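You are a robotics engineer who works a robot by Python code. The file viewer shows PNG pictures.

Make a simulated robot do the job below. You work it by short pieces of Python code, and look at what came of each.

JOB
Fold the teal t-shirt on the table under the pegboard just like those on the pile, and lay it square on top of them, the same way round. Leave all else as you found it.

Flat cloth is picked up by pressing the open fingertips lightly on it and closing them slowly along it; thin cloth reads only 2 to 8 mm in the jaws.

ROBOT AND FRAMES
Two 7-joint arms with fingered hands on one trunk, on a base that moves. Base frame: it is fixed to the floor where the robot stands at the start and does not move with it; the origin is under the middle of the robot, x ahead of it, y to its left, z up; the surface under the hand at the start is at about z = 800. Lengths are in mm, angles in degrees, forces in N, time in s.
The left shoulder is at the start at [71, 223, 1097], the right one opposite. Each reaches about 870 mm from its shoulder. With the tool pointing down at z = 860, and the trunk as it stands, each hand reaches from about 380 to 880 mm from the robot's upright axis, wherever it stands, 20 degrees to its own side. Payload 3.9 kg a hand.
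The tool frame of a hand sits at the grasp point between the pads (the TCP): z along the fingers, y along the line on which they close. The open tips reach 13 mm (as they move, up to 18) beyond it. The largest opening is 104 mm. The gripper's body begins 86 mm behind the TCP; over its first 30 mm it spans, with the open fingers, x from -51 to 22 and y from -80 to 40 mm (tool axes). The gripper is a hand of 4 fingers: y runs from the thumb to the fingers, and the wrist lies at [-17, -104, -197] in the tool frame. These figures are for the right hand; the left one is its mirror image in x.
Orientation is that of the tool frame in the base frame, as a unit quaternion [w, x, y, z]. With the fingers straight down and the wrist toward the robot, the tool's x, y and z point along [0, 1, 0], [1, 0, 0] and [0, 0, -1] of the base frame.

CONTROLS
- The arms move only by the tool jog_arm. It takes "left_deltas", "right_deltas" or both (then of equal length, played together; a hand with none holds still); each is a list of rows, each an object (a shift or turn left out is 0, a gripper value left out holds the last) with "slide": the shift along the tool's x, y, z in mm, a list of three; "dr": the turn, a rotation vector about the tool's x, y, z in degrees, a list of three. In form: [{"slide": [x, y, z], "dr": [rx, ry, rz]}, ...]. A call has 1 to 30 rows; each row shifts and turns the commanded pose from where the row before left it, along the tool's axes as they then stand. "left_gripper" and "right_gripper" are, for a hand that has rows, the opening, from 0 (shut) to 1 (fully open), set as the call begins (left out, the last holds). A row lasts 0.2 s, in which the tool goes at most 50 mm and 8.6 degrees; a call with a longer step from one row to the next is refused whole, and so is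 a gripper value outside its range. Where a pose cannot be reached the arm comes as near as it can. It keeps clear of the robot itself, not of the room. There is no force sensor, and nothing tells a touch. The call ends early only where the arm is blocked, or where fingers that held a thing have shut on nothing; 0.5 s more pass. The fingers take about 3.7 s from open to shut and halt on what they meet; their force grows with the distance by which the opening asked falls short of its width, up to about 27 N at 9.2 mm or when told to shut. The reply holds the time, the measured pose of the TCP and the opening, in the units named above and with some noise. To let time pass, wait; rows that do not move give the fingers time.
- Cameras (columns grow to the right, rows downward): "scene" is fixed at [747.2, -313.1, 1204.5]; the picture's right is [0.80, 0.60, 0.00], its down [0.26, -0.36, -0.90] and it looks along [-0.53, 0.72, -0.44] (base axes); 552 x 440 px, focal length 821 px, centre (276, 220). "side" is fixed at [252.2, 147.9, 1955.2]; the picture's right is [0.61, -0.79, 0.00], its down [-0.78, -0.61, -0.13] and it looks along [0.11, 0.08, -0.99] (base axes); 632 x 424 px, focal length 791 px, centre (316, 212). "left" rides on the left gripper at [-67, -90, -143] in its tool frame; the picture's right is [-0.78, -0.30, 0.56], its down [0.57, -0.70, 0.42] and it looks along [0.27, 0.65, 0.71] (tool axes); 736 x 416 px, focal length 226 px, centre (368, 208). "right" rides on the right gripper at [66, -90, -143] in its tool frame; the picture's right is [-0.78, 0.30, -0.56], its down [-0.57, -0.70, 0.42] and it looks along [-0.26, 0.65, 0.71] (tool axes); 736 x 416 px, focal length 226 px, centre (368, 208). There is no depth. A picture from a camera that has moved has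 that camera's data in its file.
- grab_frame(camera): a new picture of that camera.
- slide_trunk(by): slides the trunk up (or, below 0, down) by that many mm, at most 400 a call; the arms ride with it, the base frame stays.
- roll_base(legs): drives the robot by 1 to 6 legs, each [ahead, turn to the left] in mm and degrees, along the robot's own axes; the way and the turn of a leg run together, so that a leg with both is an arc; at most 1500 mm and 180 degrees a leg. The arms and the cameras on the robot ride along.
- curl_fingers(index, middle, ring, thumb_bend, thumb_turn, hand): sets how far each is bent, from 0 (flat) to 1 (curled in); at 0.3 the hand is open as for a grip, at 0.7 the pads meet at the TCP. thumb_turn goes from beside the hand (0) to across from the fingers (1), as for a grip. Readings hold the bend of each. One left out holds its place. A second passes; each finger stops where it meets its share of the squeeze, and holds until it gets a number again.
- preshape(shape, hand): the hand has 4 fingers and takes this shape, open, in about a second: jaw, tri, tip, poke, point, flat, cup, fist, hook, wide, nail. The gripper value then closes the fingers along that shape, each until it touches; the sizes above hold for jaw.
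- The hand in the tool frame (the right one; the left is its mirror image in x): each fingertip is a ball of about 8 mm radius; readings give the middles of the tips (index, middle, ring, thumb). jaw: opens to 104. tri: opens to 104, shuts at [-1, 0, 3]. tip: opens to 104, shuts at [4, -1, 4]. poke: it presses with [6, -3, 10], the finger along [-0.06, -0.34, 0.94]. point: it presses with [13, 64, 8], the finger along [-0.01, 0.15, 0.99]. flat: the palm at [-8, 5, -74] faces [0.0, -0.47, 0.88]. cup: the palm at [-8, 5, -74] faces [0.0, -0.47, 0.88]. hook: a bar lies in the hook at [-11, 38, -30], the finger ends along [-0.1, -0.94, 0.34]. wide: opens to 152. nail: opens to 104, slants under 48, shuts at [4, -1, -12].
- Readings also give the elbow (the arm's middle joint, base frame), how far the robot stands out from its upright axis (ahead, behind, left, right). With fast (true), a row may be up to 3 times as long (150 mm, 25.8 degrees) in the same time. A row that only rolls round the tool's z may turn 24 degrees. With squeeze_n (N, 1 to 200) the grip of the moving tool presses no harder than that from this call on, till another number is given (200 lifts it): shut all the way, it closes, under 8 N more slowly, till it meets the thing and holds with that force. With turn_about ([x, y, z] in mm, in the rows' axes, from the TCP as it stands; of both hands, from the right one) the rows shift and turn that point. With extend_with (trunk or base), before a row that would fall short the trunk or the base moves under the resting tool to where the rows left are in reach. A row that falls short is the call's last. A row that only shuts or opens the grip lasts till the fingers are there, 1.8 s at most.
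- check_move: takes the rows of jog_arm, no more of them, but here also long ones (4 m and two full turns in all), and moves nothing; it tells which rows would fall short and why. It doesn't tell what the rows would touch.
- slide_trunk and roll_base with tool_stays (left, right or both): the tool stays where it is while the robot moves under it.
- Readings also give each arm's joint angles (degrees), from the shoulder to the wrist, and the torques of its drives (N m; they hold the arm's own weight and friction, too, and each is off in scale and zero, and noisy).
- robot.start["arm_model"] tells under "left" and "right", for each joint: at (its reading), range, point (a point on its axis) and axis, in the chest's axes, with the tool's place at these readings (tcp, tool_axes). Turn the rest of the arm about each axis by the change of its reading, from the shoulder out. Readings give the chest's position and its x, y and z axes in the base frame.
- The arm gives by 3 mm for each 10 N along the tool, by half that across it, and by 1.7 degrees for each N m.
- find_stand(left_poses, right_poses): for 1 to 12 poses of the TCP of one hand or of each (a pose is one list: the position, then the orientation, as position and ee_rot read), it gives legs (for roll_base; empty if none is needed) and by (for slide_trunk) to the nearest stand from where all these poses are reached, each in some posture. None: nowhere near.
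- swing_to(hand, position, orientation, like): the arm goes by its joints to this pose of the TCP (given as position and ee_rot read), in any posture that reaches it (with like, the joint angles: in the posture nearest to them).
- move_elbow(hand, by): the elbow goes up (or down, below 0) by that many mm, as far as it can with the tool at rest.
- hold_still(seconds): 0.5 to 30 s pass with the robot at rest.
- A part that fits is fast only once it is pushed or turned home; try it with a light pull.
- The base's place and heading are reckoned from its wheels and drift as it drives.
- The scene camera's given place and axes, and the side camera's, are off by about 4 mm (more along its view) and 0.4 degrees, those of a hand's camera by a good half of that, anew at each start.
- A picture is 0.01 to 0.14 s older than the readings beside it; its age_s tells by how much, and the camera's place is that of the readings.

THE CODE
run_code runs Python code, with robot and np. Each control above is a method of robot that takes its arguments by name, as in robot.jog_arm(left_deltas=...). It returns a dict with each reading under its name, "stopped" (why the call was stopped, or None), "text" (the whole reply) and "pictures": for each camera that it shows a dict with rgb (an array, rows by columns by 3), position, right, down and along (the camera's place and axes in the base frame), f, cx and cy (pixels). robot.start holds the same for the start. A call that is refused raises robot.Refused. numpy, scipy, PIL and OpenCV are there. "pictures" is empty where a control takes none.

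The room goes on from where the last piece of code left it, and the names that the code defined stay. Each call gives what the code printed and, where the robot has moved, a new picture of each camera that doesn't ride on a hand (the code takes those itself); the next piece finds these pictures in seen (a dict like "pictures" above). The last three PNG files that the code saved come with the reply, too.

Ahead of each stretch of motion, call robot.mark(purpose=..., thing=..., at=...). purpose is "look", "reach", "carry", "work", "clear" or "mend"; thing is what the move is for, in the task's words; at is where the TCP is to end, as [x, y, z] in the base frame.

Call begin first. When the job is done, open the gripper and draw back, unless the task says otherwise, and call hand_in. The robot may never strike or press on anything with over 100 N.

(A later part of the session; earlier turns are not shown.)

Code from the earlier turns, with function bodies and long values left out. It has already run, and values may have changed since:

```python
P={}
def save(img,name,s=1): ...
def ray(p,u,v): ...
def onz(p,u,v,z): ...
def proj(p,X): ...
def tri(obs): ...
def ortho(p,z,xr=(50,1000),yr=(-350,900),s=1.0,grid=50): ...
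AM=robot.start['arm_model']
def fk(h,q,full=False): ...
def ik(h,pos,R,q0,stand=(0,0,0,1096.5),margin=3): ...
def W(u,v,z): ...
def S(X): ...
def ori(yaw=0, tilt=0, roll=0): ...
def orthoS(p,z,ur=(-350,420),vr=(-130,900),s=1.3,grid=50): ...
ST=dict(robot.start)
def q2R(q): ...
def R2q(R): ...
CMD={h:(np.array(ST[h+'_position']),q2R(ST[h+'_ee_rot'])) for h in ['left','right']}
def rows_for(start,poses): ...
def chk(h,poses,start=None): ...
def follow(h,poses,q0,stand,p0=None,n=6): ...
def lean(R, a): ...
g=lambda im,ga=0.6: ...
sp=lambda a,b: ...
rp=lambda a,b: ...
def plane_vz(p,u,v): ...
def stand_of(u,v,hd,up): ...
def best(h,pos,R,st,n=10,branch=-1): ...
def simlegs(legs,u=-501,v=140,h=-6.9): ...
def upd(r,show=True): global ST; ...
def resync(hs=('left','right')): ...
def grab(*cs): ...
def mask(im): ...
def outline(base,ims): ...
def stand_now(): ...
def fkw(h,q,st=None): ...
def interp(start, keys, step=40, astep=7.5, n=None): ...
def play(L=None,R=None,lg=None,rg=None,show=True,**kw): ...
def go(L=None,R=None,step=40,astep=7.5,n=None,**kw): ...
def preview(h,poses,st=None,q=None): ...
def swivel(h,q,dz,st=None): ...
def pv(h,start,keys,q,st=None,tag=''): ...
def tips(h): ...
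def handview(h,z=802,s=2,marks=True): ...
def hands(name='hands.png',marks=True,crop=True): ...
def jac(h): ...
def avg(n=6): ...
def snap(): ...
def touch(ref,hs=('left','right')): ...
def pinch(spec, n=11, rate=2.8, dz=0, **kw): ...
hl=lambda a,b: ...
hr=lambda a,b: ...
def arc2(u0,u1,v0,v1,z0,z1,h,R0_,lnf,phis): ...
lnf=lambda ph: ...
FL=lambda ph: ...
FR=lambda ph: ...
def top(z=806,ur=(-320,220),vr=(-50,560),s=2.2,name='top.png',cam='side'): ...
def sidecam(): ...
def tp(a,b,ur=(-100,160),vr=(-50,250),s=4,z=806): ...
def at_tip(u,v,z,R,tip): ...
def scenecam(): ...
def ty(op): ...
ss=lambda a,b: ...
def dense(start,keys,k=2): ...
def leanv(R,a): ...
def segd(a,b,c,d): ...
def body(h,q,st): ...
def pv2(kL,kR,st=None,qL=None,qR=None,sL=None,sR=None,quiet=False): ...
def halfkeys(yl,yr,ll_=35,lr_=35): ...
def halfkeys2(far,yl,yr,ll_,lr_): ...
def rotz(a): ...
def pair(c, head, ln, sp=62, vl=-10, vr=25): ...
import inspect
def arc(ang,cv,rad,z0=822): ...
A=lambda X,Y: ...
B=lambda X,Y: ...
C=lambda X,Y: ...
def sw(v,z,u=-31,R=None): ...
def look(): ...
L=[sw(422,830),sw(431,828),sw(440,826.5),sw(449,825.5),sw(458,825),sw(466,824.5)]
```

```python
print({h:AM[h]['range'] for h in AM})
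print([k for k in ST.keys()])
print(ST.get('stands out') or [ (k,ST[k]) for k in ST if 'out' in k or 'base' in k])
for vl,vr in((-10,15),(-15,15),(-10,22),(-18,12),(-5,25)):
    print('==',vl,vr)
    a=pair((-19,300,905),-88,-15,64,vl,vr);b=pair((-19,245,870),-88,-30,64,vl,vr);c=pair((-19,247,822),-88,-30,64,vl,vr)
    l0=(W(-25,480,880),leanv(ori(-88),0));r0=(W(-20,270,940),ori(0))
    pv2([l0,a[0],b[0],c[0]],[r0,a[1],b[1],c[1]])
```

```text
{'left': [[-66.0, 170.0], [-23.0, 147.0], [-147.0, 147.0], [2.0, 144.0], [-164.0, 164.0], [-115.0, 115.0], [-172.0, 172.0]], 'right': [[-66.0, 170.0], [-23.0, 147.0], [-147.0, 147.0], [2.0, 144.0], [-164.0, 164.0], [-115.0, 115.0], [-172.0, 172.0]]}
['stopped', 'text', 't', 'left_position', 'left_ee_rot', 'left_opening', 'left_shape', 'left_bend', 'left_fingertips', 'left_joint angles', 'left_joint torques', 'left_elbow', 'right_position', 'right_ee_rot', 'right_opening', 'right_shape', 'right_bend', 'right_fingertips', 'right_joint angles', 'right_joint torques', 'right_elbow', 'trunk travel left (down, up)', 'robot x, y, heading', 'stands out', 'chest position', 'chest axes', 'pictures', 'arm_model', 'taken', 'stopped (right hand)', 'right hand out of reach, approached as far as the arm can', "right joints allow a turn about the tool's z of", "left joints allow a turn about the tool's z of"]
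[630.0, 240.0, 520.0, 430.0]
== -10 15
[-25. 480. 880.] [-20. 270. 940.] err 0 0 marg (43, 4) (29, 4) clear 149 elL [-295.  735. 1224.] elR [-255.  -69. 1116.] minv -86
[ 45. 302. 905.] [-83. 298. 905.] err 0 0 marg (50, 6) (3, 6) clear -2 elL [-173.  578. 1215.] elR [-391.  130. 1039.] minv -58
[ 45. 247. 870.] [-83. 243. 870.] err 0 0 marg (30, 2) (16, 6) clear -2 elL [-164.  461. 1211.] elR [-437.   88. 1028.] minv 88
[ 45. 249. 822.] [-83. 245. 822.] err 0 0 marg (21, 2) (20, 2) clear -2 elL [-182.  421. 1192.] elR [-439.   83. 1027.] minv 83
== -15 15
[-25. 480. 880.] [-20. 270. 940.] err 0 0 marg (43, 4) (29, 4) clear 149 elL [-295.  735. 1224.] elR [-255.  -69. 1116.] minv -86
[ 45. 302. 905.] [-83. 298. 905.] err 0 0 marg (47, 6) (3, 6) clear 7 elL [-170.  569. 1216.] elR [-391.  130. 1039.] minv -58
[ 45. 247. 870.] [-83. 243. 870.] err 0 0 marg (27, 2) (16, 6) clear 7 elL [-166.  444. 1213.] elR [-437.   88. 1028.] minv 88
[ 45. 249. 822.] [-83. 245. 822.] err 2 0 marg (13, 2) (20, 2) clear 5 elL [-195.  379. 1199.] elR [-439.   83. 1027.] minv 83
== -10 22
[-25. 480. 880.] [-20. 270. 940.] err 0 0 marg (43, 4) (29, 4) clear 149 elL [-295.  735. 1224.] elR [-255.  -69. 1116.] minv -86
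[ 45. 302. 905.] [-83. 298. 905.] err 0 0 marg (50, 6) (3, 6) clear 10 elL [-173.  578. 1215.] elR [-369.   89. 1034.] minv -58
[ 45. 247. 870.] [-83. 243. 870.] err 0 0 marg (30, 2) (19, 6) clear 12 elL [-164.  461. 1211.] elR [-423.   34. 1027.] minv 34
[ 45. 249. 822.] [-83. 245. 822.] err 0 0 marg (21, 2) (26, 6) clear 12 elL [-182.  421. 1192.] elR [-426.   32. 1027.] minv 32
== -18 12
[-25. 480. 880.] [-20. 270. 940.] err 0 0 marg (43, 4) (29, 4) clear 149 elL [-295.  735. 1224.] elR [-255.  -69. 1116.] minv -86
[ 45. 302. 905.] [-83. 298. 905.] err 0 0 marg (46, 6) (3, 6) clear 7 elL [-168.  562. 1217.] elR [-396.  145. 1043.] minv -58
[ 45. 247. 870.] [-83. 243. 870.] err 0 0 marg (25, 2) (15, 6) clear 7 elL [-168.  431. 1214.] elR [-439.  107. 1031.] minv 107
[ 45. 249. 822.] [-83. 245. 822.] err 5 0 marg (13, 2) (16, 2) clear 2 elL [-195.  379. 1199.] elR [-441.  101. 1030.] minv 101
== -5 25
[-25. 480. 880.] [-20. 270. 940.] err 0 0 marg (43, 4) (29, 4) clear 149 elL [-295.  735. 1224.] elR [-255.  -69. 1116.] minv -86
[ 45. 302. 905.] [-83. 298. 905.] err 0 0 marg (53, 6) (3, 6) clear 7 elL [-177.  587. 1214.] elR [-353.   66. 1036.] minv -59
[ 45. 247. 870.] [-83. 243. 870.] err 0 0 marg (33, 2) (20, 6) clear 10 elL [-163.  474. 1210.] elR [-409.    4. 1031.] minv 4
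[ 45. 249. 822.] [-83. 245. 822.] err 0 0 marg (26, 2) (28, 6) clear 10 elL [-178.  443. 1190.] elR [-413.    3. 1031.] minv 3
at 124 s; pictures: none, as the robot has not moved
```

```python
def clr(qL,qR,st):
    bl=body('left',qL,st);br=body('right',qR,st)
    d=[(segd(s[0],s[1],t[0],t[1])-s[2]-t[2],i,j) for i,s in enumerate(bl) for j,t in enumerate(br)]
    d.sort();return [(int(a),i,j) for a,i,j in d[:3]]
def pr(c,head,lnl,lnr,vl,vr,sp=65):
    return [pair(c,head,lnl,sp,vl,vr)[0],pair(c,head,lnr,sp,vl,vr)[1]]
st=stand_now();res={}
for lnl,lnr,vl,vr in((-30,-30,-10,30),(-32,-26,-10,30),(-26,-33,-10,28),(-30,-30,-12,26),(-30,-30,-8,34)):
    print('==',lnl,lnr,vl,vr)
    a=pr((-19,255,900),-88,lnl+5,lnr+3,vl,vr);c=pr((-19,247,822),-88,lnl,lnr,vl,vr)
    l0=(W(-20,470,885),leanv(ori(-88),0));r0=(W(-35,250,935),leanv(ori(-5),-8))
    qL,qR=pv2([l0,a[0],c[0]],[r0,a[1],c[1]]);print(clr(qL,qR,st),qL.round(),qR.round())
    res[(lnl,lnr,vl,vr)]=(qL,qR)
    for h,k,sx in(('L',c[0],-1),('R',c[1],1)):
        print(h,[S(k[0]+k[1]@np.array([x*sx,y,z])).round().tolist() for x,y,z in((8.5,21,4),(-11,21,4.2),(-31,21,-0.3),(0,-21,3))])
```

```text
== -30 -30 -10 30
[-20. 470. 885.] [-35. 250. 935.] err 0 0 marg (43, 4) (23, 4) clear 156 elL [-290.  731. 1223.] elR [-293.  -97. 1107.] minv -99
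[ 46. 257. 900.] [-84. 253. 900.] err 0 0 marg (39, 2) (16, 6) clear 29 elL [-158.  506. 1219.] elR [-362.  -34. 1048.] minv -91
[ 46. 249. 822.] [-84. 245. 822.] err 0 0 marg (21, 2) (32, 6) clear 29 elL [-183.  418. 1192.] elR [-381.  -44. 1047.] minv -44
[(29, 3, 3), (46, 0, 3), (64, 3, 1)] [ 66.  -2. -81.  36.  83. -66. -50.] [  6.  25. -55. 107.   2. -83. 124.]
L [[34.0, 234.0, 809.0], [54.0, 232.0, 807.0], [74.0, 227.0, 809.0], [49.0, 269.0, 830.0]]
R [[-66.0, 235.0, 812.0], [-82.0, 226.0, 807.0], [-99.0, 215.0, 805.0], [-95.0, 262.0, 828.0]]
== -32 -26 -10 30
[-20. 470. 885.] [-35. 250. 935.] err 0 0 marg (43, 4) (23, 4) clear 156 elL [-290.  731. 1223.] elR [-293.  -97. 1107.] minv -99
[ 46. 257. 900.] [-84. 253. 900.] err 0 0 marg (38, 2) (12, 6) clear 26 elL [-158.  498. 1220.] elR [-354.  -25. 1047.] minv -89
[ 46. 249. 822.] [-84. 245. 822.] err 0 0 marg (17, 2) (28, 6) clear 33 elL [-189.  399. 1194.] elR [-373.  -37. 1046.] minv -37
[(33, 3, 3), (43, 0, 3), (48, 0, 1)] [ 67.  -6. -82.  30.  83. -67. -51.] [  7.  24. -56. 106.   0. -87. 124.]
L [[34.0, 235.0, 808.0], [54.0, 233.0, 806.0], [74.0, 228.0, 808.0], [49.0, 269.0, 830.0]]
R [[-66.0, 235.0, 812.0], [-82.0, 225.0, 808.0], [-99.0, 214.0, 808.0], [-95.0, 262.0, 827.0]]
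== -26 -33 -10 28
[-20. 470. 885.] [-35. 250. 935.] err 0 0 marg (43, 4) (23, 4) clear 156 elL [-290.  731. 1223.] elR [-293.  -97. 1107.] minv -99
[ 46. 257. 900.] [-84. 253. 900.] err 0 0 marg (42, 2) (17, 6) clear 28 elL [-161.  521. 1217.] elR [-368.  -36. 1047.] minv -91
[ 46. 249. 822.] [-84. 245. 822.] err 0 0 marg (26, 2) (33, 6) clear 26 elL [-178.  444. 1189.] elR [-387.  -45. 1047.] minv -45
[(26, 3, 3), (51, 0, 3), (69, 3, 1)] [ 64.   3. -80.  43.  83. -64. -49.] [  4.  25. -53. 108.   4. -81. 124.]
L [[34.0, 233.0, 810.0], [54.0, 231.0, 808.0], [74.0, 227.0, 811.0], [49.0, 269.0, 828.0]]
R [[-66.0, 235.0, 811.0], [-83.0, 227.0, 806.0], [-100.0, 216.0, 804.0], [-94.0, 262.0, 830.0]]
== -30 -30 -12 26
[-20. 470. 885.] [-35. 250. 935.] err 0 0 marg (43, 4) (23, 4) clear 156 elL [-290.  731. 1223.] elR [-293.  -97. 1107.] minv -99
[ 46. 257. 900.] [-84. 253. 900.] err 0 0 marg (38, 2) (13, 6) clear 24 elL [-158.  501. 1220.] elR [-361.  -25. 1045.] minv -90
[ 46. 249. 822.] [-84. 245. 822.] err 0 0 marg (18, 2) (29, 6) clear 25 elL [-187.  403. 1194.] elR [-380.  -36. 1044.] minv -36
[(24, 3, 3), (42, 0, 3), (54, 0, 1)] [ 66.  -5. -81.  30.  85. -67. -55.] [  6.  23. -53. 106.   3. -86. 125.]
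L [[34.0, 235.0, 809.0], [53.0, 232.0, 807.0], [73.0, 227.0, 809.0], [50.0, 269.0, 830.0]]
R [[-67.0, 234.0, 811.0], [-84.0, 226.0, 807.0], [-102.0, 216.0, 806.0], [-94.0, 262.0, 829.0]]
== -30 -30 -8 34
[-20. 470. 885.] [-35. 250. 935.] err 0 0 marg (43, 4) (23, 4) clear 156 elL [-290.  731. 1223.] elR [-293.  -97. 1107.] minv -99
[ 46. 257. 900.] [-84. 253. 900.] err 0 0 marg (40, 2) (19, 6) clear 33 elL [-159.  510. 1219.] elR [-363.  -43. 1051.] minv -91
[ 46. 249. 822.] [-84. 245. 822.] err 0 0 marg (23, 2) (35, 6) clear 33 elL [-181.  429. 1191.] elR [-382.  -52. 1050.] minv -52
[(33, 3, 3), (50, 0, 3), (65, 3, 1)] [ 65.   0. -82.  40.  81. -65. -46.] [  6.  27. -56. 108.   1. -80. 122.]
L [[35.0, 234.0, 809.0], [55.0, 232.0, 807.0], [74.0, 228.0, 810.0], [48.0, 269.0, 830.0]]
R [[-65.0, 236.0, 812.0], [-81.0, 227.0, 807.0], [-97.0, 214.0, 805.0], [-96.0, 261.0, 828.0]]
at 124 s; pictures: none, as the robot has not moved
```

```python
print(ST['robot x, y, heading'],ST['chest position'],ST['trunk travel left (down, up)'])
bx,by,bh=ST['robot x, y, heading'];B0=np.array([bx,by,0.]);print(S(B0))
def turned(st,a,dz=0,fwd=0):
    c=rotz(a)@(np.array([st[0],st[1],0])-B0)+B0
    hd=np.radians(st[2]+a)
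    return (c[0]+fwd*np.cos(hd),c[1]+fwd*np.sin(hd),st[2]+a,st[3]+dz)
def unturn(k,a):return (rotz(-a)@(k[0]-B0)+B0,rotz(-a)@k[1])
qL0,qR0=res[(-30,-30,-10,30)]
def seq(a,lnA,lnB,vl=-10,vr=30,uh=140,quiet=False):
    st2=turned(st,a)
    hang=pair((uh,700,1130),2,lnA,66,vl,vr)
    pre=[unturn(k,a) for k in hang];print('pre',S((pre[0][0]+pre[1][0])/2).round(),'head',2-a)
    ks=[pair((-18,257,826),-88,-30,66,-10,30),pair((-20,295,920),-88,-22,66,-10,30),pair((-15,360,1010),-84,-12,66,-10,30),pair((10,420,1085),-72,0,66,-10,30),pre]
    qL,qR=pv2([k[0] for k in ks],[k[1] for k in ks],st,qL0,qR0,quiet=quiet)
    ks=[pair((uh-30,700,1065),2,(2*lnA+lnB)/3,66,vl,vr),pair((10,700,965),2,(lnA+2*lnB)/3,66,vl,vr),pair((-88,700,876),2,lnB,66,vl,vr),pair((-150,700,900),2,lnB,66,vl,vr)]
    return pv2([k[0] for k in ks],[k[1] for k in ks],st2,qL,qR)
for a,lnA,lnB in((25,30,45),(35,35,50),(45,35,55)):
    print('=====',a,lnA,lnB);q=seq(a,lnA,lnB);print(q[0].round(),q[1].round())
```

```text
[-30.1, 133.3, 8.7] [-24.4, 132.6, 1316.4] [-770.0, 170.0]
[-514.89350705  275.53025804    0.        ]
===== 25 30 45
pre [ 258.  383. 1130.] head -23
[ 48. 259. 826.] [-84. 255. 826.] err 0 0 marg (24, 2) (31, 6) clear 31 elL [-178.  436. 1193.] elR [-378.  -37. 1045.] minv -37
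[ 46. 297. 920.] [-86. 293. 920.] err 0 0 marg (45, 6) (7, 6) clear 31 elL [-163.  558. 1226.] elR [-335.   10. 1045.] minv -24
[  51.  367. 1010.] [ -81.  353. 1010.] err 0 0 marg (44, 6) (3, 6) clear 31 elL [-192.  650. 1258.] elR [-145.   34. 1220.] minv -5
[  73.  440. 1085.] [ -53.  400. 1085.] err 0 0 marg (47, 4) (3, 6) clear 31 elL [-237.  711. 1282.] elR [-126.  107. 1321.] minv 52
[ 284.  444. 1130.] [ 232.  323. 1130.] err 0 0 marg (66, 4) (39, 3) clear 20 elL [-206.  661. 1237.] elR [-124.   45. 1373.] minv 45
[ 108.  766. 1065.] [ 112.  634. 1065.] err 0 0 marg (62, 4) (34, 3) clear 31 elL [-437.  751. 1188.] elR [ -68.  248. 1335.] minv 237
[  8. 766. 965.] [ 12. 634. 965.] err 0 0 marg (54, 4) (28, 3) clear 31 elL [-533.  735. 1134.] elR [-100.  287. 1265.] minv 255
[-90. 766. 876.] [-86. 634. 876.] err 0 0 marg (57, 4) (15, 2) clear 31 elL [-594.  720. 1123.] elR [-174.  319. 1184.] minv 296
[-152.  766.  900.] [-148.  634.  900.] err 0 0 marg (45, 4) (12, 2) clear 31 elL [-654.  721. 1151.] elR [-184.  329. 1188.] minv 324
[ -5.  59. -37.  99.  41.  22.  -2.] [  70.  -10. -124.   70.   11. -100.  119.]
===== 35 35 50
pre [ 265.  248. 1130.] head -33
[ 48. 259. 826.] [-84. 255. 826.] err 0 0 marg (24, 2) (31, 6) clear 31 elL [-178.  436. 1193.] elR [-378.  -37. 1045.] minv -37
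[ 46. 297. 920.] [-86. 293. 920.] err 0 0 marg (45, 6) (7, 6) clear 31 elL [-163.  558. 1226.] elR [-335.   10. 1045.] minv -24
[  51.  367. 1010.] [ -81.  353. 1010.] err 0 0 marg (44, 6) (3, 6) clear 31 elL [-192.  650. 1258.] elR [-145.   34. 1220.] minv -5
[  73.  440. 1085.] [ -53.  400. 1085.] err 0 0 marg (47, 4) (3, 6) clear 31 elL [-237.  711. 1282.] elR [-126.  107. 1321.] minv 52
[ 301.  303. 1130.] [ 229.  192. 1130.] err 0 0 marg (53, 2) (34, 3) clear 24 elL [-166.  580. 1235.] elR [-140.  -29. 1385.] minv -29
[ 108.  766. 1065.] [ 112.  634. 1065.] err 0 0 marg (55, 2) (30, 3) clear 31 elL [-440.  727. 1190.] elR [ -37.  266. 1345.] minv 248
[  8. 766. 965.] [ 12. 634. 965.] err 0 0 marg (62, 4) (23, 6) clear 31 elL [-530.  734. 1149.] elR [ -72.  315. 1267.] minv 275
[-90. 766. 876.] [-86. 634. 876.] err 0 0 marg (65, 4) (14, 6) clear 31 elL [-581.  729. 1136.] elR [-149.  348. 1179.] minv 326
[-152.  766.  900.] [-148.  634.  900.] err 0 0 marg (51, 4) (6, 6) clear 31 elL [-644.  738. 1161.] elR [-163.  360. 1181.] minv 354
[ 20.  58. -64.  93.  56.  31. -11.] [  67.   -2. -124.   75.    9. -109.  121.]
===== 45 35 55
pre [ 248.  113. 1130.] head -43
[ 48. 259. 826.] [-84. 255. 826.] err 0 0 marg (24, 2) (31, 6) clear 31 elL [-178.  436. 1193.] elR [-378.  -37. 1045.] minv -37
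[ 46. 297. 920.] [-86. 293. 920.] err 0 0 marg (45, 6) (7, 6) clear 31 elL [-163.  558. 1226.] elR [-335.   10. 1045.] minv -24
[  51.  367. 1010.] [ -81.  353. 1010.] err 0 0 marg (44, 6) (3, 6) clear 31 elL [-192.  650. 1258.] elR [-145.   34. 1220.] minv -5
[  73.  440. 1085.] [ -53.  400. 1085.] err 0 0 marg (47, 4) (3, 6) clear 31 elL [-237.  711. 1282.] elR [-126.  107. 1321.] minv 52
[ 293.  161. 1130.] [ 203.   64. 1130.] err 0 0 marg (33, 2) (33, 3) clear 27 elL [-146.  464. 1264.] elR [-178. -104. 1390.] minv -104
[ 108.  766. 1065.] [ 112.  634. 1065.] err 0 0 marg (36, 2) (29, 3) clear 31 elL [-429.  682. 1201.] elR [ -11.  278. 1350.] minv 255
[  8. 766. 965.] [ 12. 634. 965.] err 0 0 marg (38, 2) (15, 6) clear 31 elL [-522.  658. 1102.] elR [ -46.  339. 1264.] minv 290
[-90. 766. 876.] [-86. 634. 876.] err 0 0 marg (33, 2) (5, 6) clear 31 elL [-566.  604. 1057.] elR [-129.  377. 1169.] minv 352
[-152.  766.  900.] [-148.  634.  900.] err 0 0 marg (42, 2) (3, 6) clear 31 elL [-638.  595. 1048.] elR [-156.  325. 1104.] minv 325
[   8.   19.  -12.   81.  119.  -41. -107.] [  44.   11. -103.   73.  -26. -112.  104.]
at 124 s; pictures: none, as the robot has not moved
```

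```python
def seq2(path,a,lay,vl=-10,vr=30,q=None):
    st2=turned(st,a)
    ks=[pair(p[:3],p[3],p[4],66,vl,p[5] if len(p)>5 else vr) for p in path]
    qL,qR=pv2([k[0] for k in ks],[k[1] for k in ks],st,*(q or (qL0,qR0)))
    c=(ks[-1][0][0]+ks[-1][1][0])/2;print('after turn',S(rotz(a)@(c-B0)+B0).round(),'head',path[-1][3]+a,qL.round(),qR.round())
    ks=[pair(p[:3],p[3],p[4],66,vl,p[5] if len(p)>5 else vr) for p in lay]
    q=pv2([k[0] for k in ks],[k[1] for k in ks],st2,qL,qR);print(q[0].round(),q[1].round());return q
path=[(-18,257,826,-88,-30),(-12,280,890,-87,-30),(10,305,955,-78,-22),(55,335,1020,-62,-4),(110,365,1080,-44,18),(160,380,1130,-28,38)]
lay=[(130,700,1125,2,42),(105,700,1065,2,44),(10,700,965,2,48),(-88,700,876,2,52),(-150,700,895,2,52)]
seq2(path,30,lay);
print()
path=[(-18,257,826,-88,-30),(-5,270,890,-84,-30),(30,280,950,-70,-15),(80,300,1010,-52,10),(130,335,1070,-38,30),(170,370,1130,-28,45)]
seq2(path,30,lay);
```

```text
[ 48. 259. 826.] [-84. 255. 826.] err 0 0 marg (24, 2) (31, 6) clear 31 elL [-178.  436. 1193.] elR [-378.  -37. 1045.] minv -37
[ 54. 283. 890.] [-78. 277. 890.] err 0 0 marg (38, 2) (20, 6) clear 31 elL [-158.  500. 1220.] elR [-358.  -22. 1045.] minv -31
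[ 75. 319. 955.] [-55. 291. 955.] err 0 0 marg (43, 6) (7, 6) clear 31 elL [-160.  568. 1243.] elR [-3.000e+02  1.000e+00  1.061e+03] minv -15
[ 113.  366. 1020.] [  -3.  304. 1020.] err 0 0 marg (54, 6) (3, 6) clear 30 elL [-193.  648. 1251.] elR [-189.    4. 1150.] minv 3
[ 156.  412. 1080.] [  64.  318. 1080.] err 0 0 marg (47, 4) (8, 6) clear 30 elL [-246.  707. 1245.] elR [-148.   24. 1216.] minv 9
[ 191.  438. 1130.] [ 129.  322. 1130.] err 0 0 marg (41, 4) (23, 6) clear 30 elL [-287.  708. 1183.] elR [-135.   10. 1261.] minv 10
after turn [  17.  703. 1130.] head 2 [ 33.  53. -35. 102.  51. -23.   6.] [ 73.  30. -84.  99.   4. -92.  85.]
[ 128.  766. 1125.] [ 132.  634. 1125.] err 0 0 marg (60, 2) (39, 6) clear 31 elL [-426.  737. 1193.] elR [ -45.  217. 1270.] minv 217
[ 103.  766. 1065.] [ 107.  634. 1065.] err 0 0 marg (60, 2) (37, 6) clear 31 elL [-452.  732. 1166.] elR [ -56.  227. 1240.] minv 222
[  8. 766. 965.] [ 12. 634. 965.] err 0 0 marg (59, 4) (27, 6) clear 31 elL [-534.  732. 1135.] elR [-100.  257. 1178.] minv 233
[-90. 766. 876.] [-86. 634. 876.] err 0 0 marg (64, 4) (21, 6) clear 31 elL [-584.  723. 1125.] elR [-182.  290. 1120.] minv 265
[-152.  766.  895.] [-148.  634.  895.] err 0 0 marg (51, 4) (13, 6) clear 31 elL [-643.  730. 1149.] elR [-198.  297. 1116.] minv 293
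[  9.  58. -54.  92.  49.  34.  -8.] [  49.   -4. -110.   61.  -20. -102.  105.]

[ 48. 259. 826.] [-84. 255. 826.] err 0 0 marg (24, 2) (31, 6) clear 31 elL [-178.  436. 1193.] elR [-378.  -37. 1045.] minv -37
[ 61. 277. 890.] [-71. 263. 890.] err 0 0 marg (36, 2) (22, 6) clear 31 elL [-158.  487. 1220.] elR [-355.  -36. 1050.] minv -37
[ 92. 303. 950.] [-32. 257. 950.] err 0 0 marg (50, 6) (10, 6) clear 30 elL [-164.  571. 1232.] elR [-284.  -25. 1076.] minv -32
[ 132.  341. 1010.] [  28.  259. 1010.] err 0 0 marg (52, 4) (7, 6) clear 30 elL [-214.  662. 1221.] elR [-213.  -13. 1128.] minv -22
[ 171.  387. 1070.] [  89.  283. 1070.] err 0 0 marg (44, 4) (14, 6) clear 30 elL [-261.  699. 1201.] elR [-1.720e+02 -1.000e+00  1.176e+03] minv -9
[ 201.  428. 1130.] [ 139.  312. 1130.] err 0 0 marg (44, 4) (24, 6) clear 31 elL [-291.  689. 1155.] elR [-151.    9. 1214.] minv 3
after turn [  31.  700. 1130.] head 2 [ 30.  47. -32. 100.  48. -17.   1.] [ 63.  27. -78.  95. -11. -91.  78.]
[ 128.  766. 1125.] [ 132.  634. 1125.] err 0 0 marg (59, 2) (39, 6) clear 31 elL [-425.  732. 1187.] elR [ -56.  214. 1230.] minv 214
[ 103.  766. 1065.] [ 107.  634. 1065.] err 0 0 marg (60, 2) (38, 6) clear 31 elL [-452.  730. 1163.] elR [ -69.  219. 1203.] minv 216
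[  8. 766. 965.] [ 12. 634. 965.] err 0 0 marg (59, 4) (29, 6) clear 31 elL [-533.  734. 1138.] elR [-114.  242. 1148.] minv 223
[-90. 766. 876.] [-86. 634. 876.] err 0 0 marg (64, 4) (22, 2) clear 31 elL [-582.  727. 1129.] elR [-194.  275. 1102.] minv 250
[-152.  766.  895.] [-148.  634.  895.] err 0 0 marg (51, 4) (16, 6) clear 31 elL [-640.  734. 1154.] elR [-211.  280. 1097.] minv 277
[ 10.  59. -56.  93.  52.  34. -10.] [  43.   -4. -102.   59.  -31.  -99.  100.]
at 124 s; pictures: none, as the robot has not moved
```

```python
GL,GR=[k[1] for k in pair((-18,250,822),-88,-30,66,-10,30)]
def tipsat(h,k,op):
    sx=-1 if h=='left' else 1
    return [S(k[0]+k[1]@np.array([x*sx,y,z])).round(1).tolist() for x,y,z in((8.3,ty(op),4),(-11,ty(op),4.2),(-31,ty(op),-0.3),(0,-ty(op),3))]
hL=(W(48,240,848),GL);hR=(W(-80,238,848),GR)
print(tipsat('left',hL,22),tipsat('right',hR,26))
kL=[(W(-38,490,862),leanv(ori(-87),2)),(W(-10,420,900),leanv(ori(-90),-6)),(W(40,290,900),leanv(ori(-96),-22)),(W(48,243,875),GL),hL]
kR=[(W(10,275,945),leanv(ori(22),-3)),(W(-35,250,935),leanv(ori(-8),-10)),(W(-72,238,905),leanv(ori(-42),-24)),(W(-80,236,875),GR),hR]
pv2(kL,kR)
def both(kL,kR,step=38,astep=7.5):
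    L=[];R=[];pL,pR=CMD['left'],CMD['right']
    for a,b in zip(kL,kR):
        n=max(len(interp(pL,[a],step,astep)),len(interp(pR,[b],step,astep)))
        L+=interp(pL,[a],n=n);R+=interp(pR,[b],n=n);pL,pR=a,b
    return L,R
L,R=both(kL,kR,45,8.2);print(len(L))
print(robot.check_move(left_deltas=rows_for(CMD['left'],L),right_deltas=rows_for(CMD['right'],R))['text'][:600])
```

```text
[[37.0, 226.9, 836.0], [56.1, 224.8, 834.2], [76.0, 220.2, 836.4], [50.6, 257.6, 854.6]] [[-62.1, 228.7, 837.6], [-78.5, 219.9, 832.6], [-95.5, 208.3, 831.5], [-90.9, 254.7, 854.4]]
[-38. 490. 862.] [ 10. 275. 945.] err 0 0 marg (44, 4) (30, 4) clear 161 elL [-308.  739. 1218.] elR [-245.  -98. 1145.] minv -98
[-10. 420. 900.] [-35. 250. 935.] err 0 0 marg (41, 4) (23, 4) clear 109 elL [-257.  707. 1222.] elR [-298.  -96. 1103.] minv -99
[ 40. 290. 900.] [-72. 238. 905.] err 0 0 marg (48, 6) (23, 4) clear 52 elL [-167.  557. 1216.] elR [-358.  -73. 1065.] minv -92
[ 48. 243. 875.] [-80. 236. 875.] err 0 0 marg (29, 2) (24, 6) clear 27 elL [-165.  455. 1212.] elR [-376.  -52. 1051.] minv -66
[ 48. 240. 848.] [-80. 238. 848.] err 0 0 marg (24, 2) (28, 6) clear 28 elL [-175.  430. 1202.] elR [-379.  -50. 1050.] minv -50
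16
every row is in reach
left fingertips at the last pose, as now bent (base frame): [[521.0, 140.0, 831.0], [542.0, 140.0, 829.0], [563.0, 138.0, 830.0], [534.0, 195.0, 862.0]]
right fingertips at the last pose, as now bent (base frame): [[427.0, 140.0, 838.0], [411.0, 129.0, 834.0], [396.0, 114.0, 831.0], [391.0, 165.0, 858.0]]
at 124 s; pictures: scene, side
```

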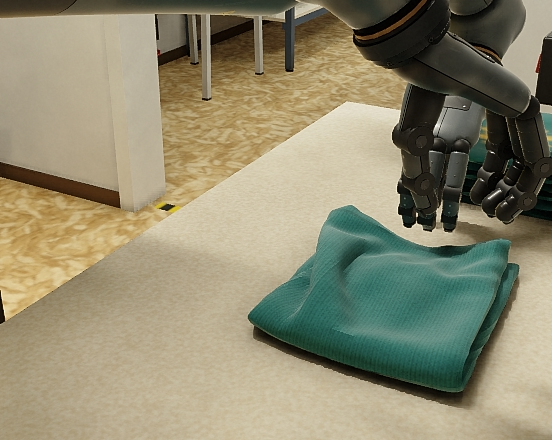

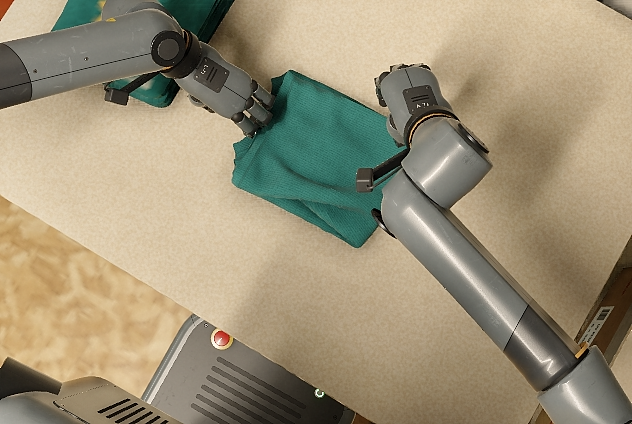

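```python
kL[0]=(W(-42,495,865),leanv(ori(-87),2))
L,R=both(kL,kR,45,8.2)
robot.mark(purpose="reach",thing="fold end of the folded teal t-shirt",at=list(map(float,W(-80,246,823))))
play(L,R,lg=0.22,rg=0.25)
ref=snap()
for h in('left','right'):print(h,[S(t).round(1).tolist() for t in tips(h)])
grab('left','right','scene')
a=handview('left',z=810,s=3);b=handview('right',z=810,s=3)
save(g(np.hstack([a[450:1150,800:1600],b[450:1150,608:1408]]),0.8),'h.png')
save(g(P['scene']['rgb'][200:440,200:552],0.8),'a.png',3.5)
```

```text
t 128.0 stopped None
left uvz [ 47.4 240.6 848.3] open 19.9 q [66.8, 1.1, -79.0, 42.4, 81.3, -68.7, -45.9] elbow [-175.  431. 1200.]
right uvz [-80.5 238.  849.4] open 26.3 q [6.9, 27.0, -53.3, 111.8, 5.1, -86.7, 123.1] elbow [-374.  -54. 1053.]
left [[36.7, 226.6, 836.5], [55.6, 225.3, 834.7], [75.4, 220.2, 835.4], [50.1, 259.4, 856.2]]
right [[-61.4, 228.6, 838.9], [-78.6, 219.3, 834.4], [-96.3, 207.7, 833.0], [-91.7, 255.4, 856.7]]
at 128 s; pictures: scene, side, h.png, a.png
```

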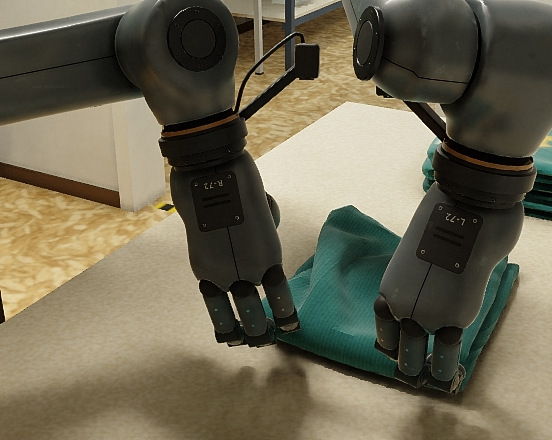

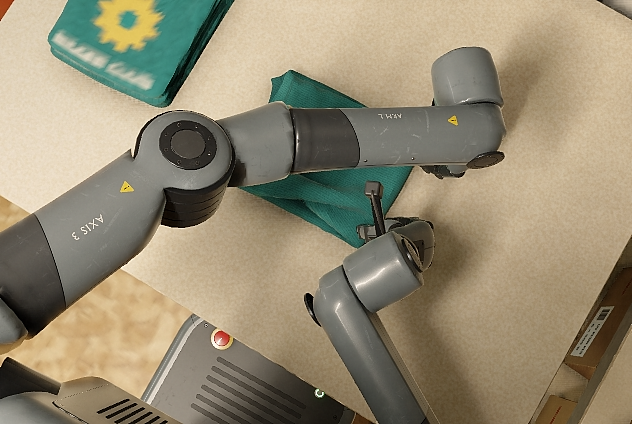

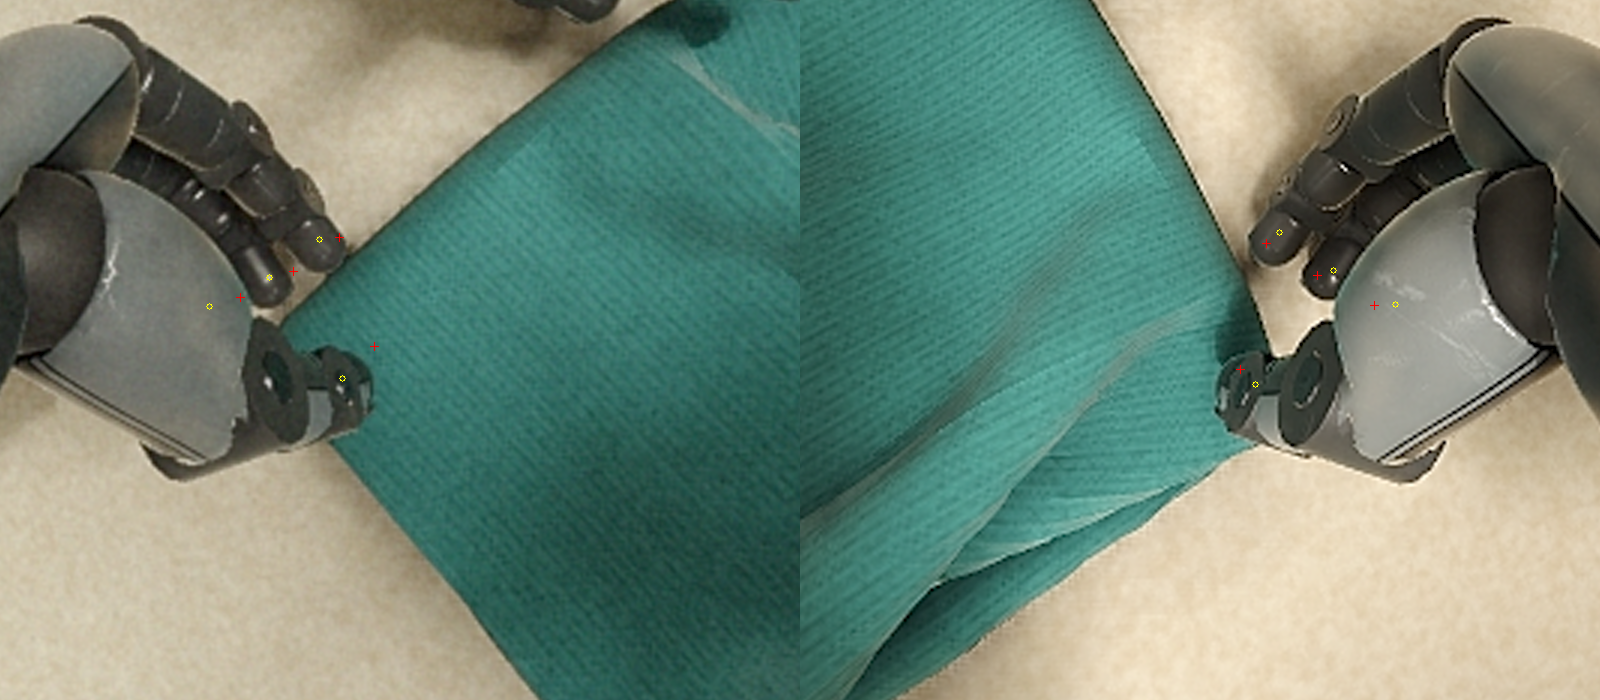

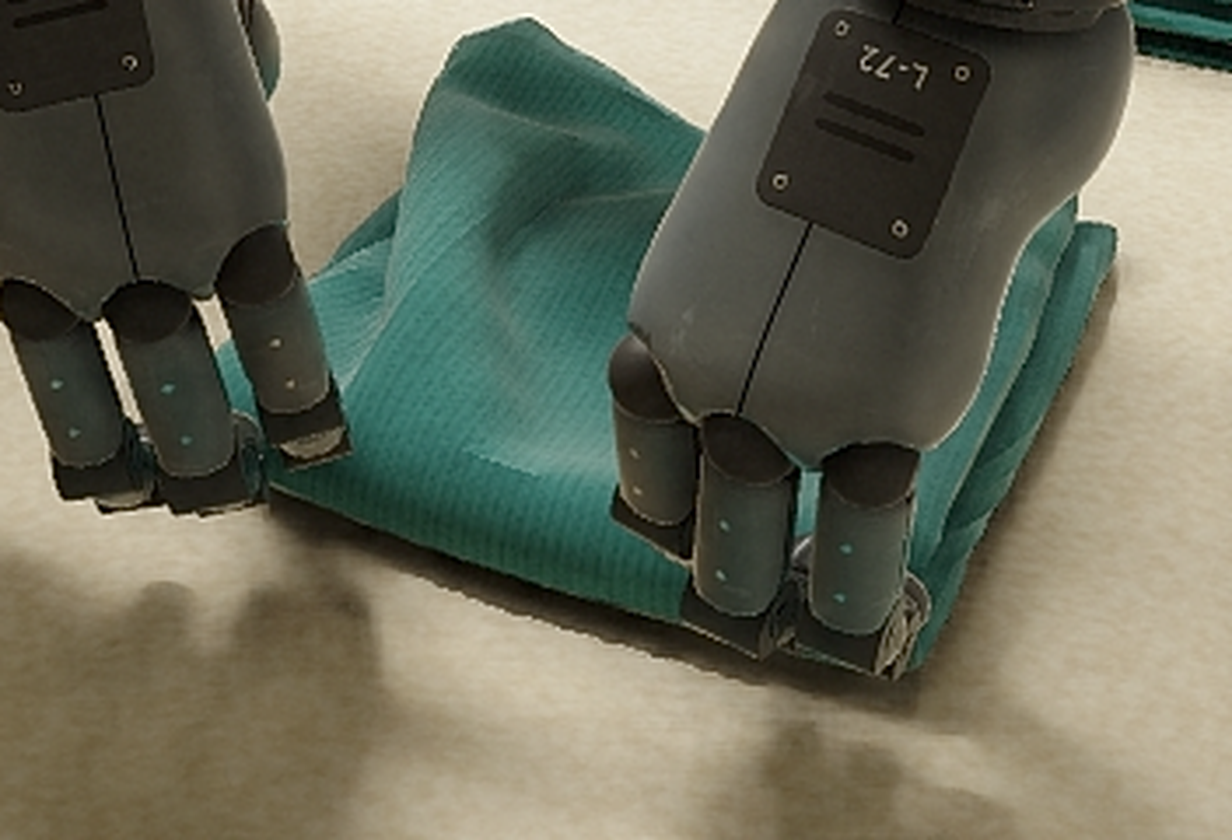

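```python
ims=[g(orthoS(P[h],812,(-130,100),(200,320),4,10),0.7) for h in('left','right')]+[g(orthoS(sidecam(),812,(-130,100),(200,320),4,10),0.7)]
save(np.hstack(ims),'o.png')
for h in('left','right'):print(h,S(P[h]['position']).round(),ST[h+'_fingertips'],ST[h+'_bend'])
```

```text
left [  -2.  254. 1023.] [[-8.0, 19.3, 3.5], [11.0, 18.6, 4.0], [31.1, 19.9, 0.5], [-0.2, -20.4, 2.5]] [0.61, 0.62, 0.61, 0.63, 1.0]
right [ -68.  263. 1030.] [[9.4, 21.4, 4.0], [-10.7, 21.2, 3.6], [-31.5, 21.0, -0.6], [0.3, -21.8, 2.6]] [0.6, 0.6, 0.6, 0.6, 1.0]
at 128 s; pictures: o.png
```

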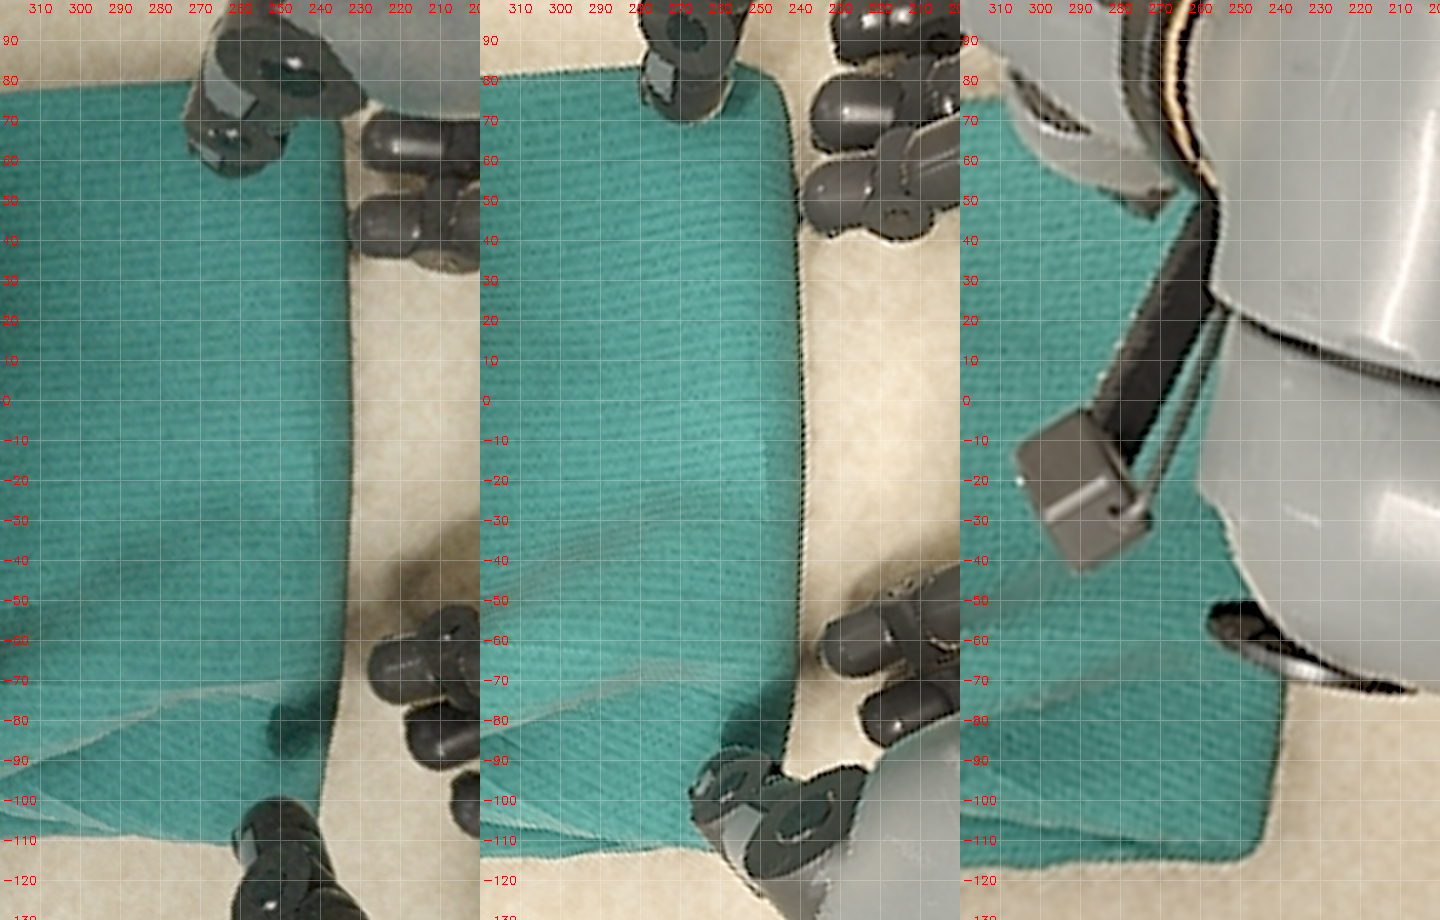

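```python
L=dense(CMD['left'],[(W(47,238,834),GL),(W(47,239.5,826),GL),(W(47,242,824),GL)],1)
R=dense(CMD['right'],[(W(-78,241,835),GR),(W(-77,244,827),GR),(W(-77,247,825),GR)],1)
play(L,R,rg=0.29,show=False);touch(ref)
for h in('left','right'):print(h,[S(t).round(1).tolist() for t in tips(h)])
def look2():
    grab('left','right','scene')
    a=handview('left',marks=False,s=3);b=handview('right',marks=False,s=3)
    save(g(np.hstack([a[450:1150,800:1600],b[450:1150,608:1408]]),0.7),'h.png')
    save(g(P['scene']['rgb'][200:440,200:552],0.7),'a.png',3.5)
look2()
```

```text
left cmd z 824.0 meas [ 47.4 242.4 824.1] F [-0.1 -0.4  1.1] open 19.9 bend [0.61, 0.62, 0.61, 0.63, 1.0] tipz [3.5, 4.0, 0.5, 2.5]
right cmd z 825.0 meas [-77.2 246.6 826.9] F [-0.7 -2.   0.4] open 30.2 bend [0.58, 0.58, 0.59, 0.59, 1.0] tipz [3.8, 4.1, 0.9, 2.9]
left [[36.6, 228.5, 812.3], [55.5, 227.1, 810.5], [75.2, 221.9, 811.1], [50.1, 261.2, 832.0]]
right [[-58.0, 236.0, 815.9], [-75.1, 227.0, 810.8], [-91.9, 216.1, 808.6], [-90.3, 265.0, 834.5]]
at 129 s; pictures: scene, side, h.png, a.png
```

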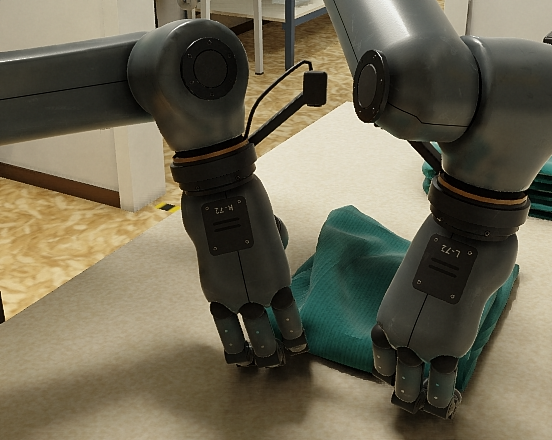

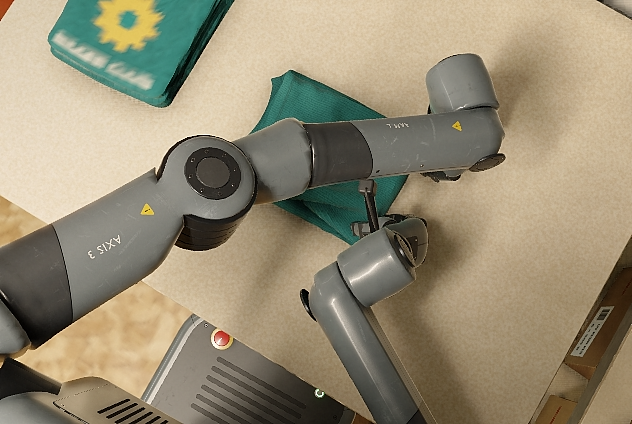

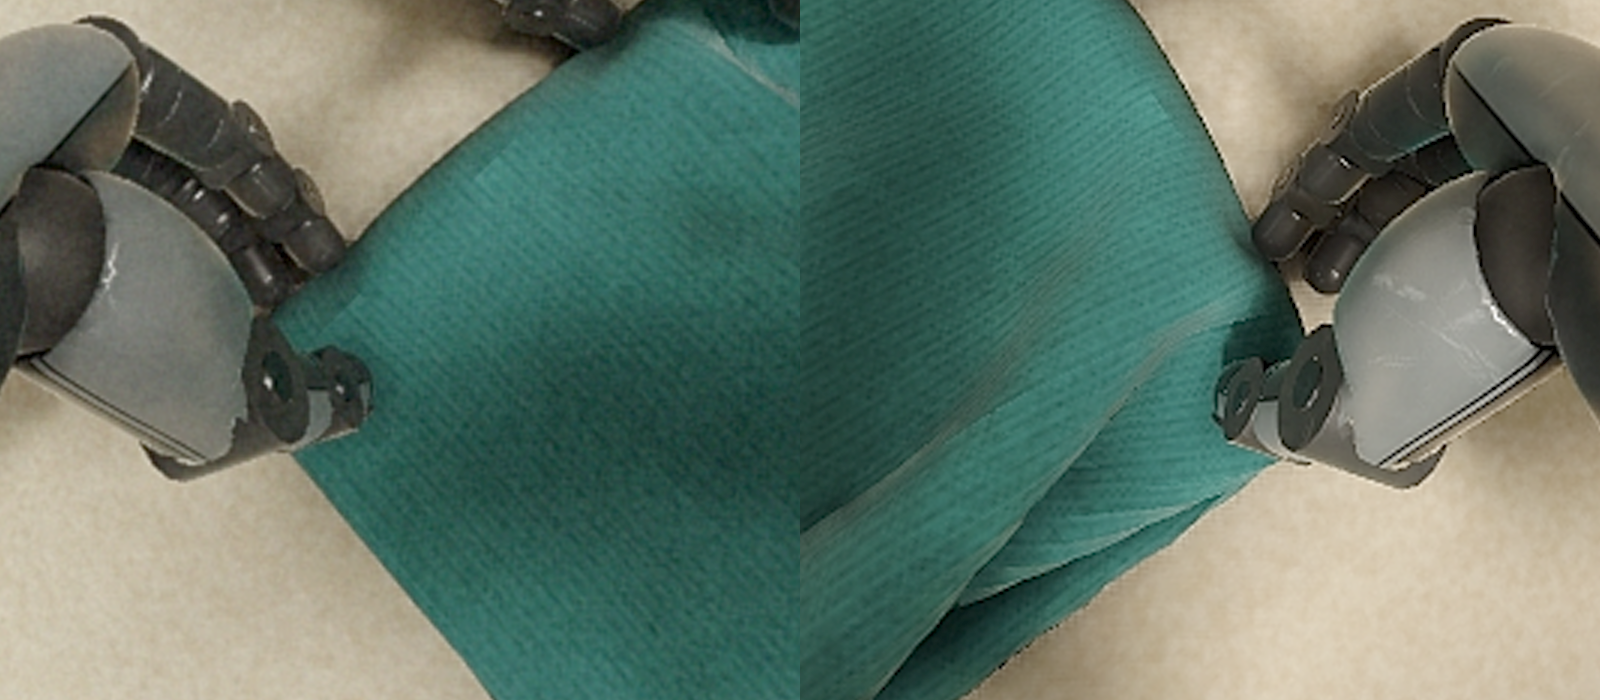

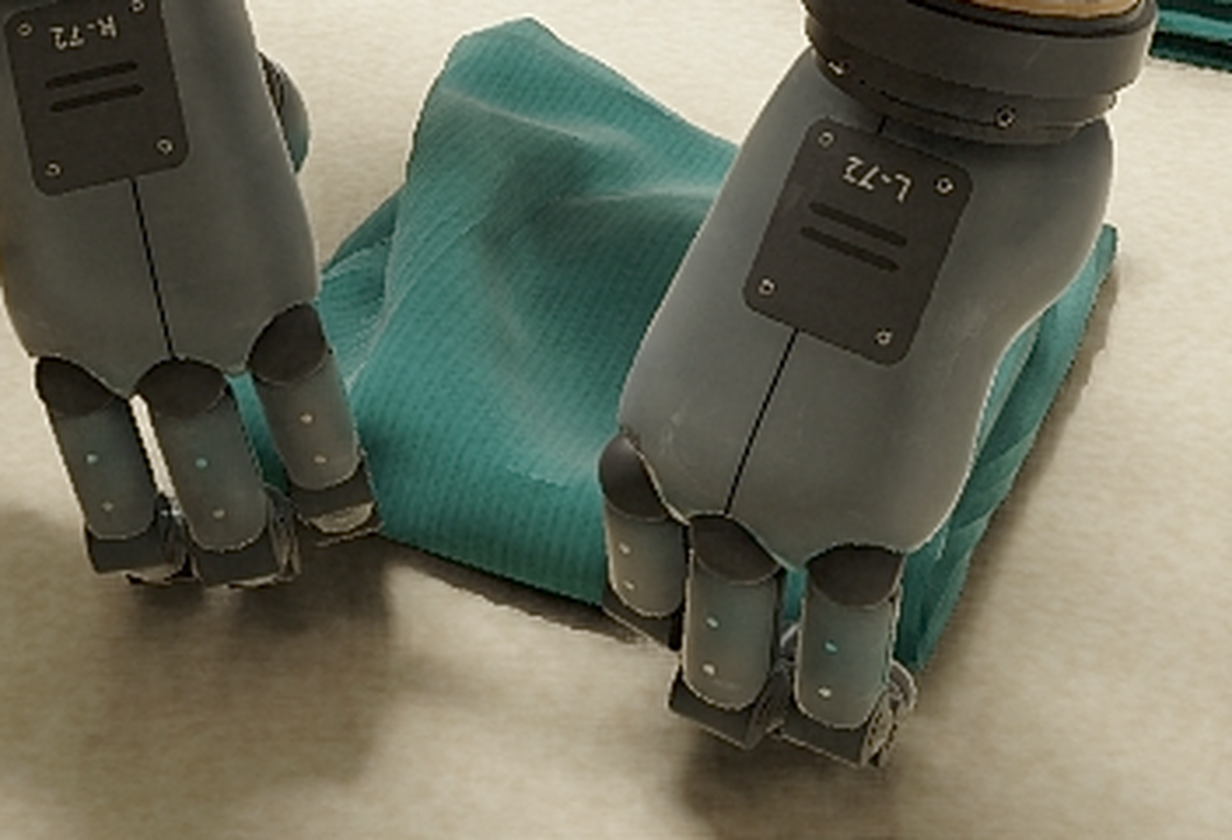

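```python
n=8;L=[];R=[]
for i in range(1,n+1):
    f=min(1,i/3.8);L.append((W(47+1.3*f,242+8.5*f,823.3-5.3*f),GL))
    f=min(1,i/5.4);R.append((W(-77-6*f,247+11*f,824-6.5*f),GR))
r=play(L,R,lg=0,rg=0,squeeze_n=10,show=False);print(r['stopped']);touch(ref)
for h in('left','right'):print(h,[S(t).round(1).tolist() for t in tips(h)])
look2()
```

```text
None
left cmd z 818.0 meas [ 47.7 250.1 818.8] F [-1.   0.1  0.6] open 0.0 bend [0.68, 0.7, 0.72, 0.7, 1.0] tipz [5.4, 4.7, -0.9, 4.4]
right cmd z 817.5 meas [-83.2 257.5 819.5] F [ 1.4 -3.   2.5] open 0.0 bend [0.67, 0.69, 0.72, 0.7, 1.0] tipz [4.9, 5.8, -0.3, 5.0]
left [[40.0, 249.7, 812.5], [56.8, 247.0, 811.4], [76.7, 246.9, 817.3], [49.1, 262.0, 820.6]]
right [[-73.3, 258.3, 814.0], [-89.9, 251.0, 809.2], [-107.6, 242.8, 812.0], [-88.5, 267.0, 819.4]]
at 131 s; pictures: scene, side, h.png, a.png
```

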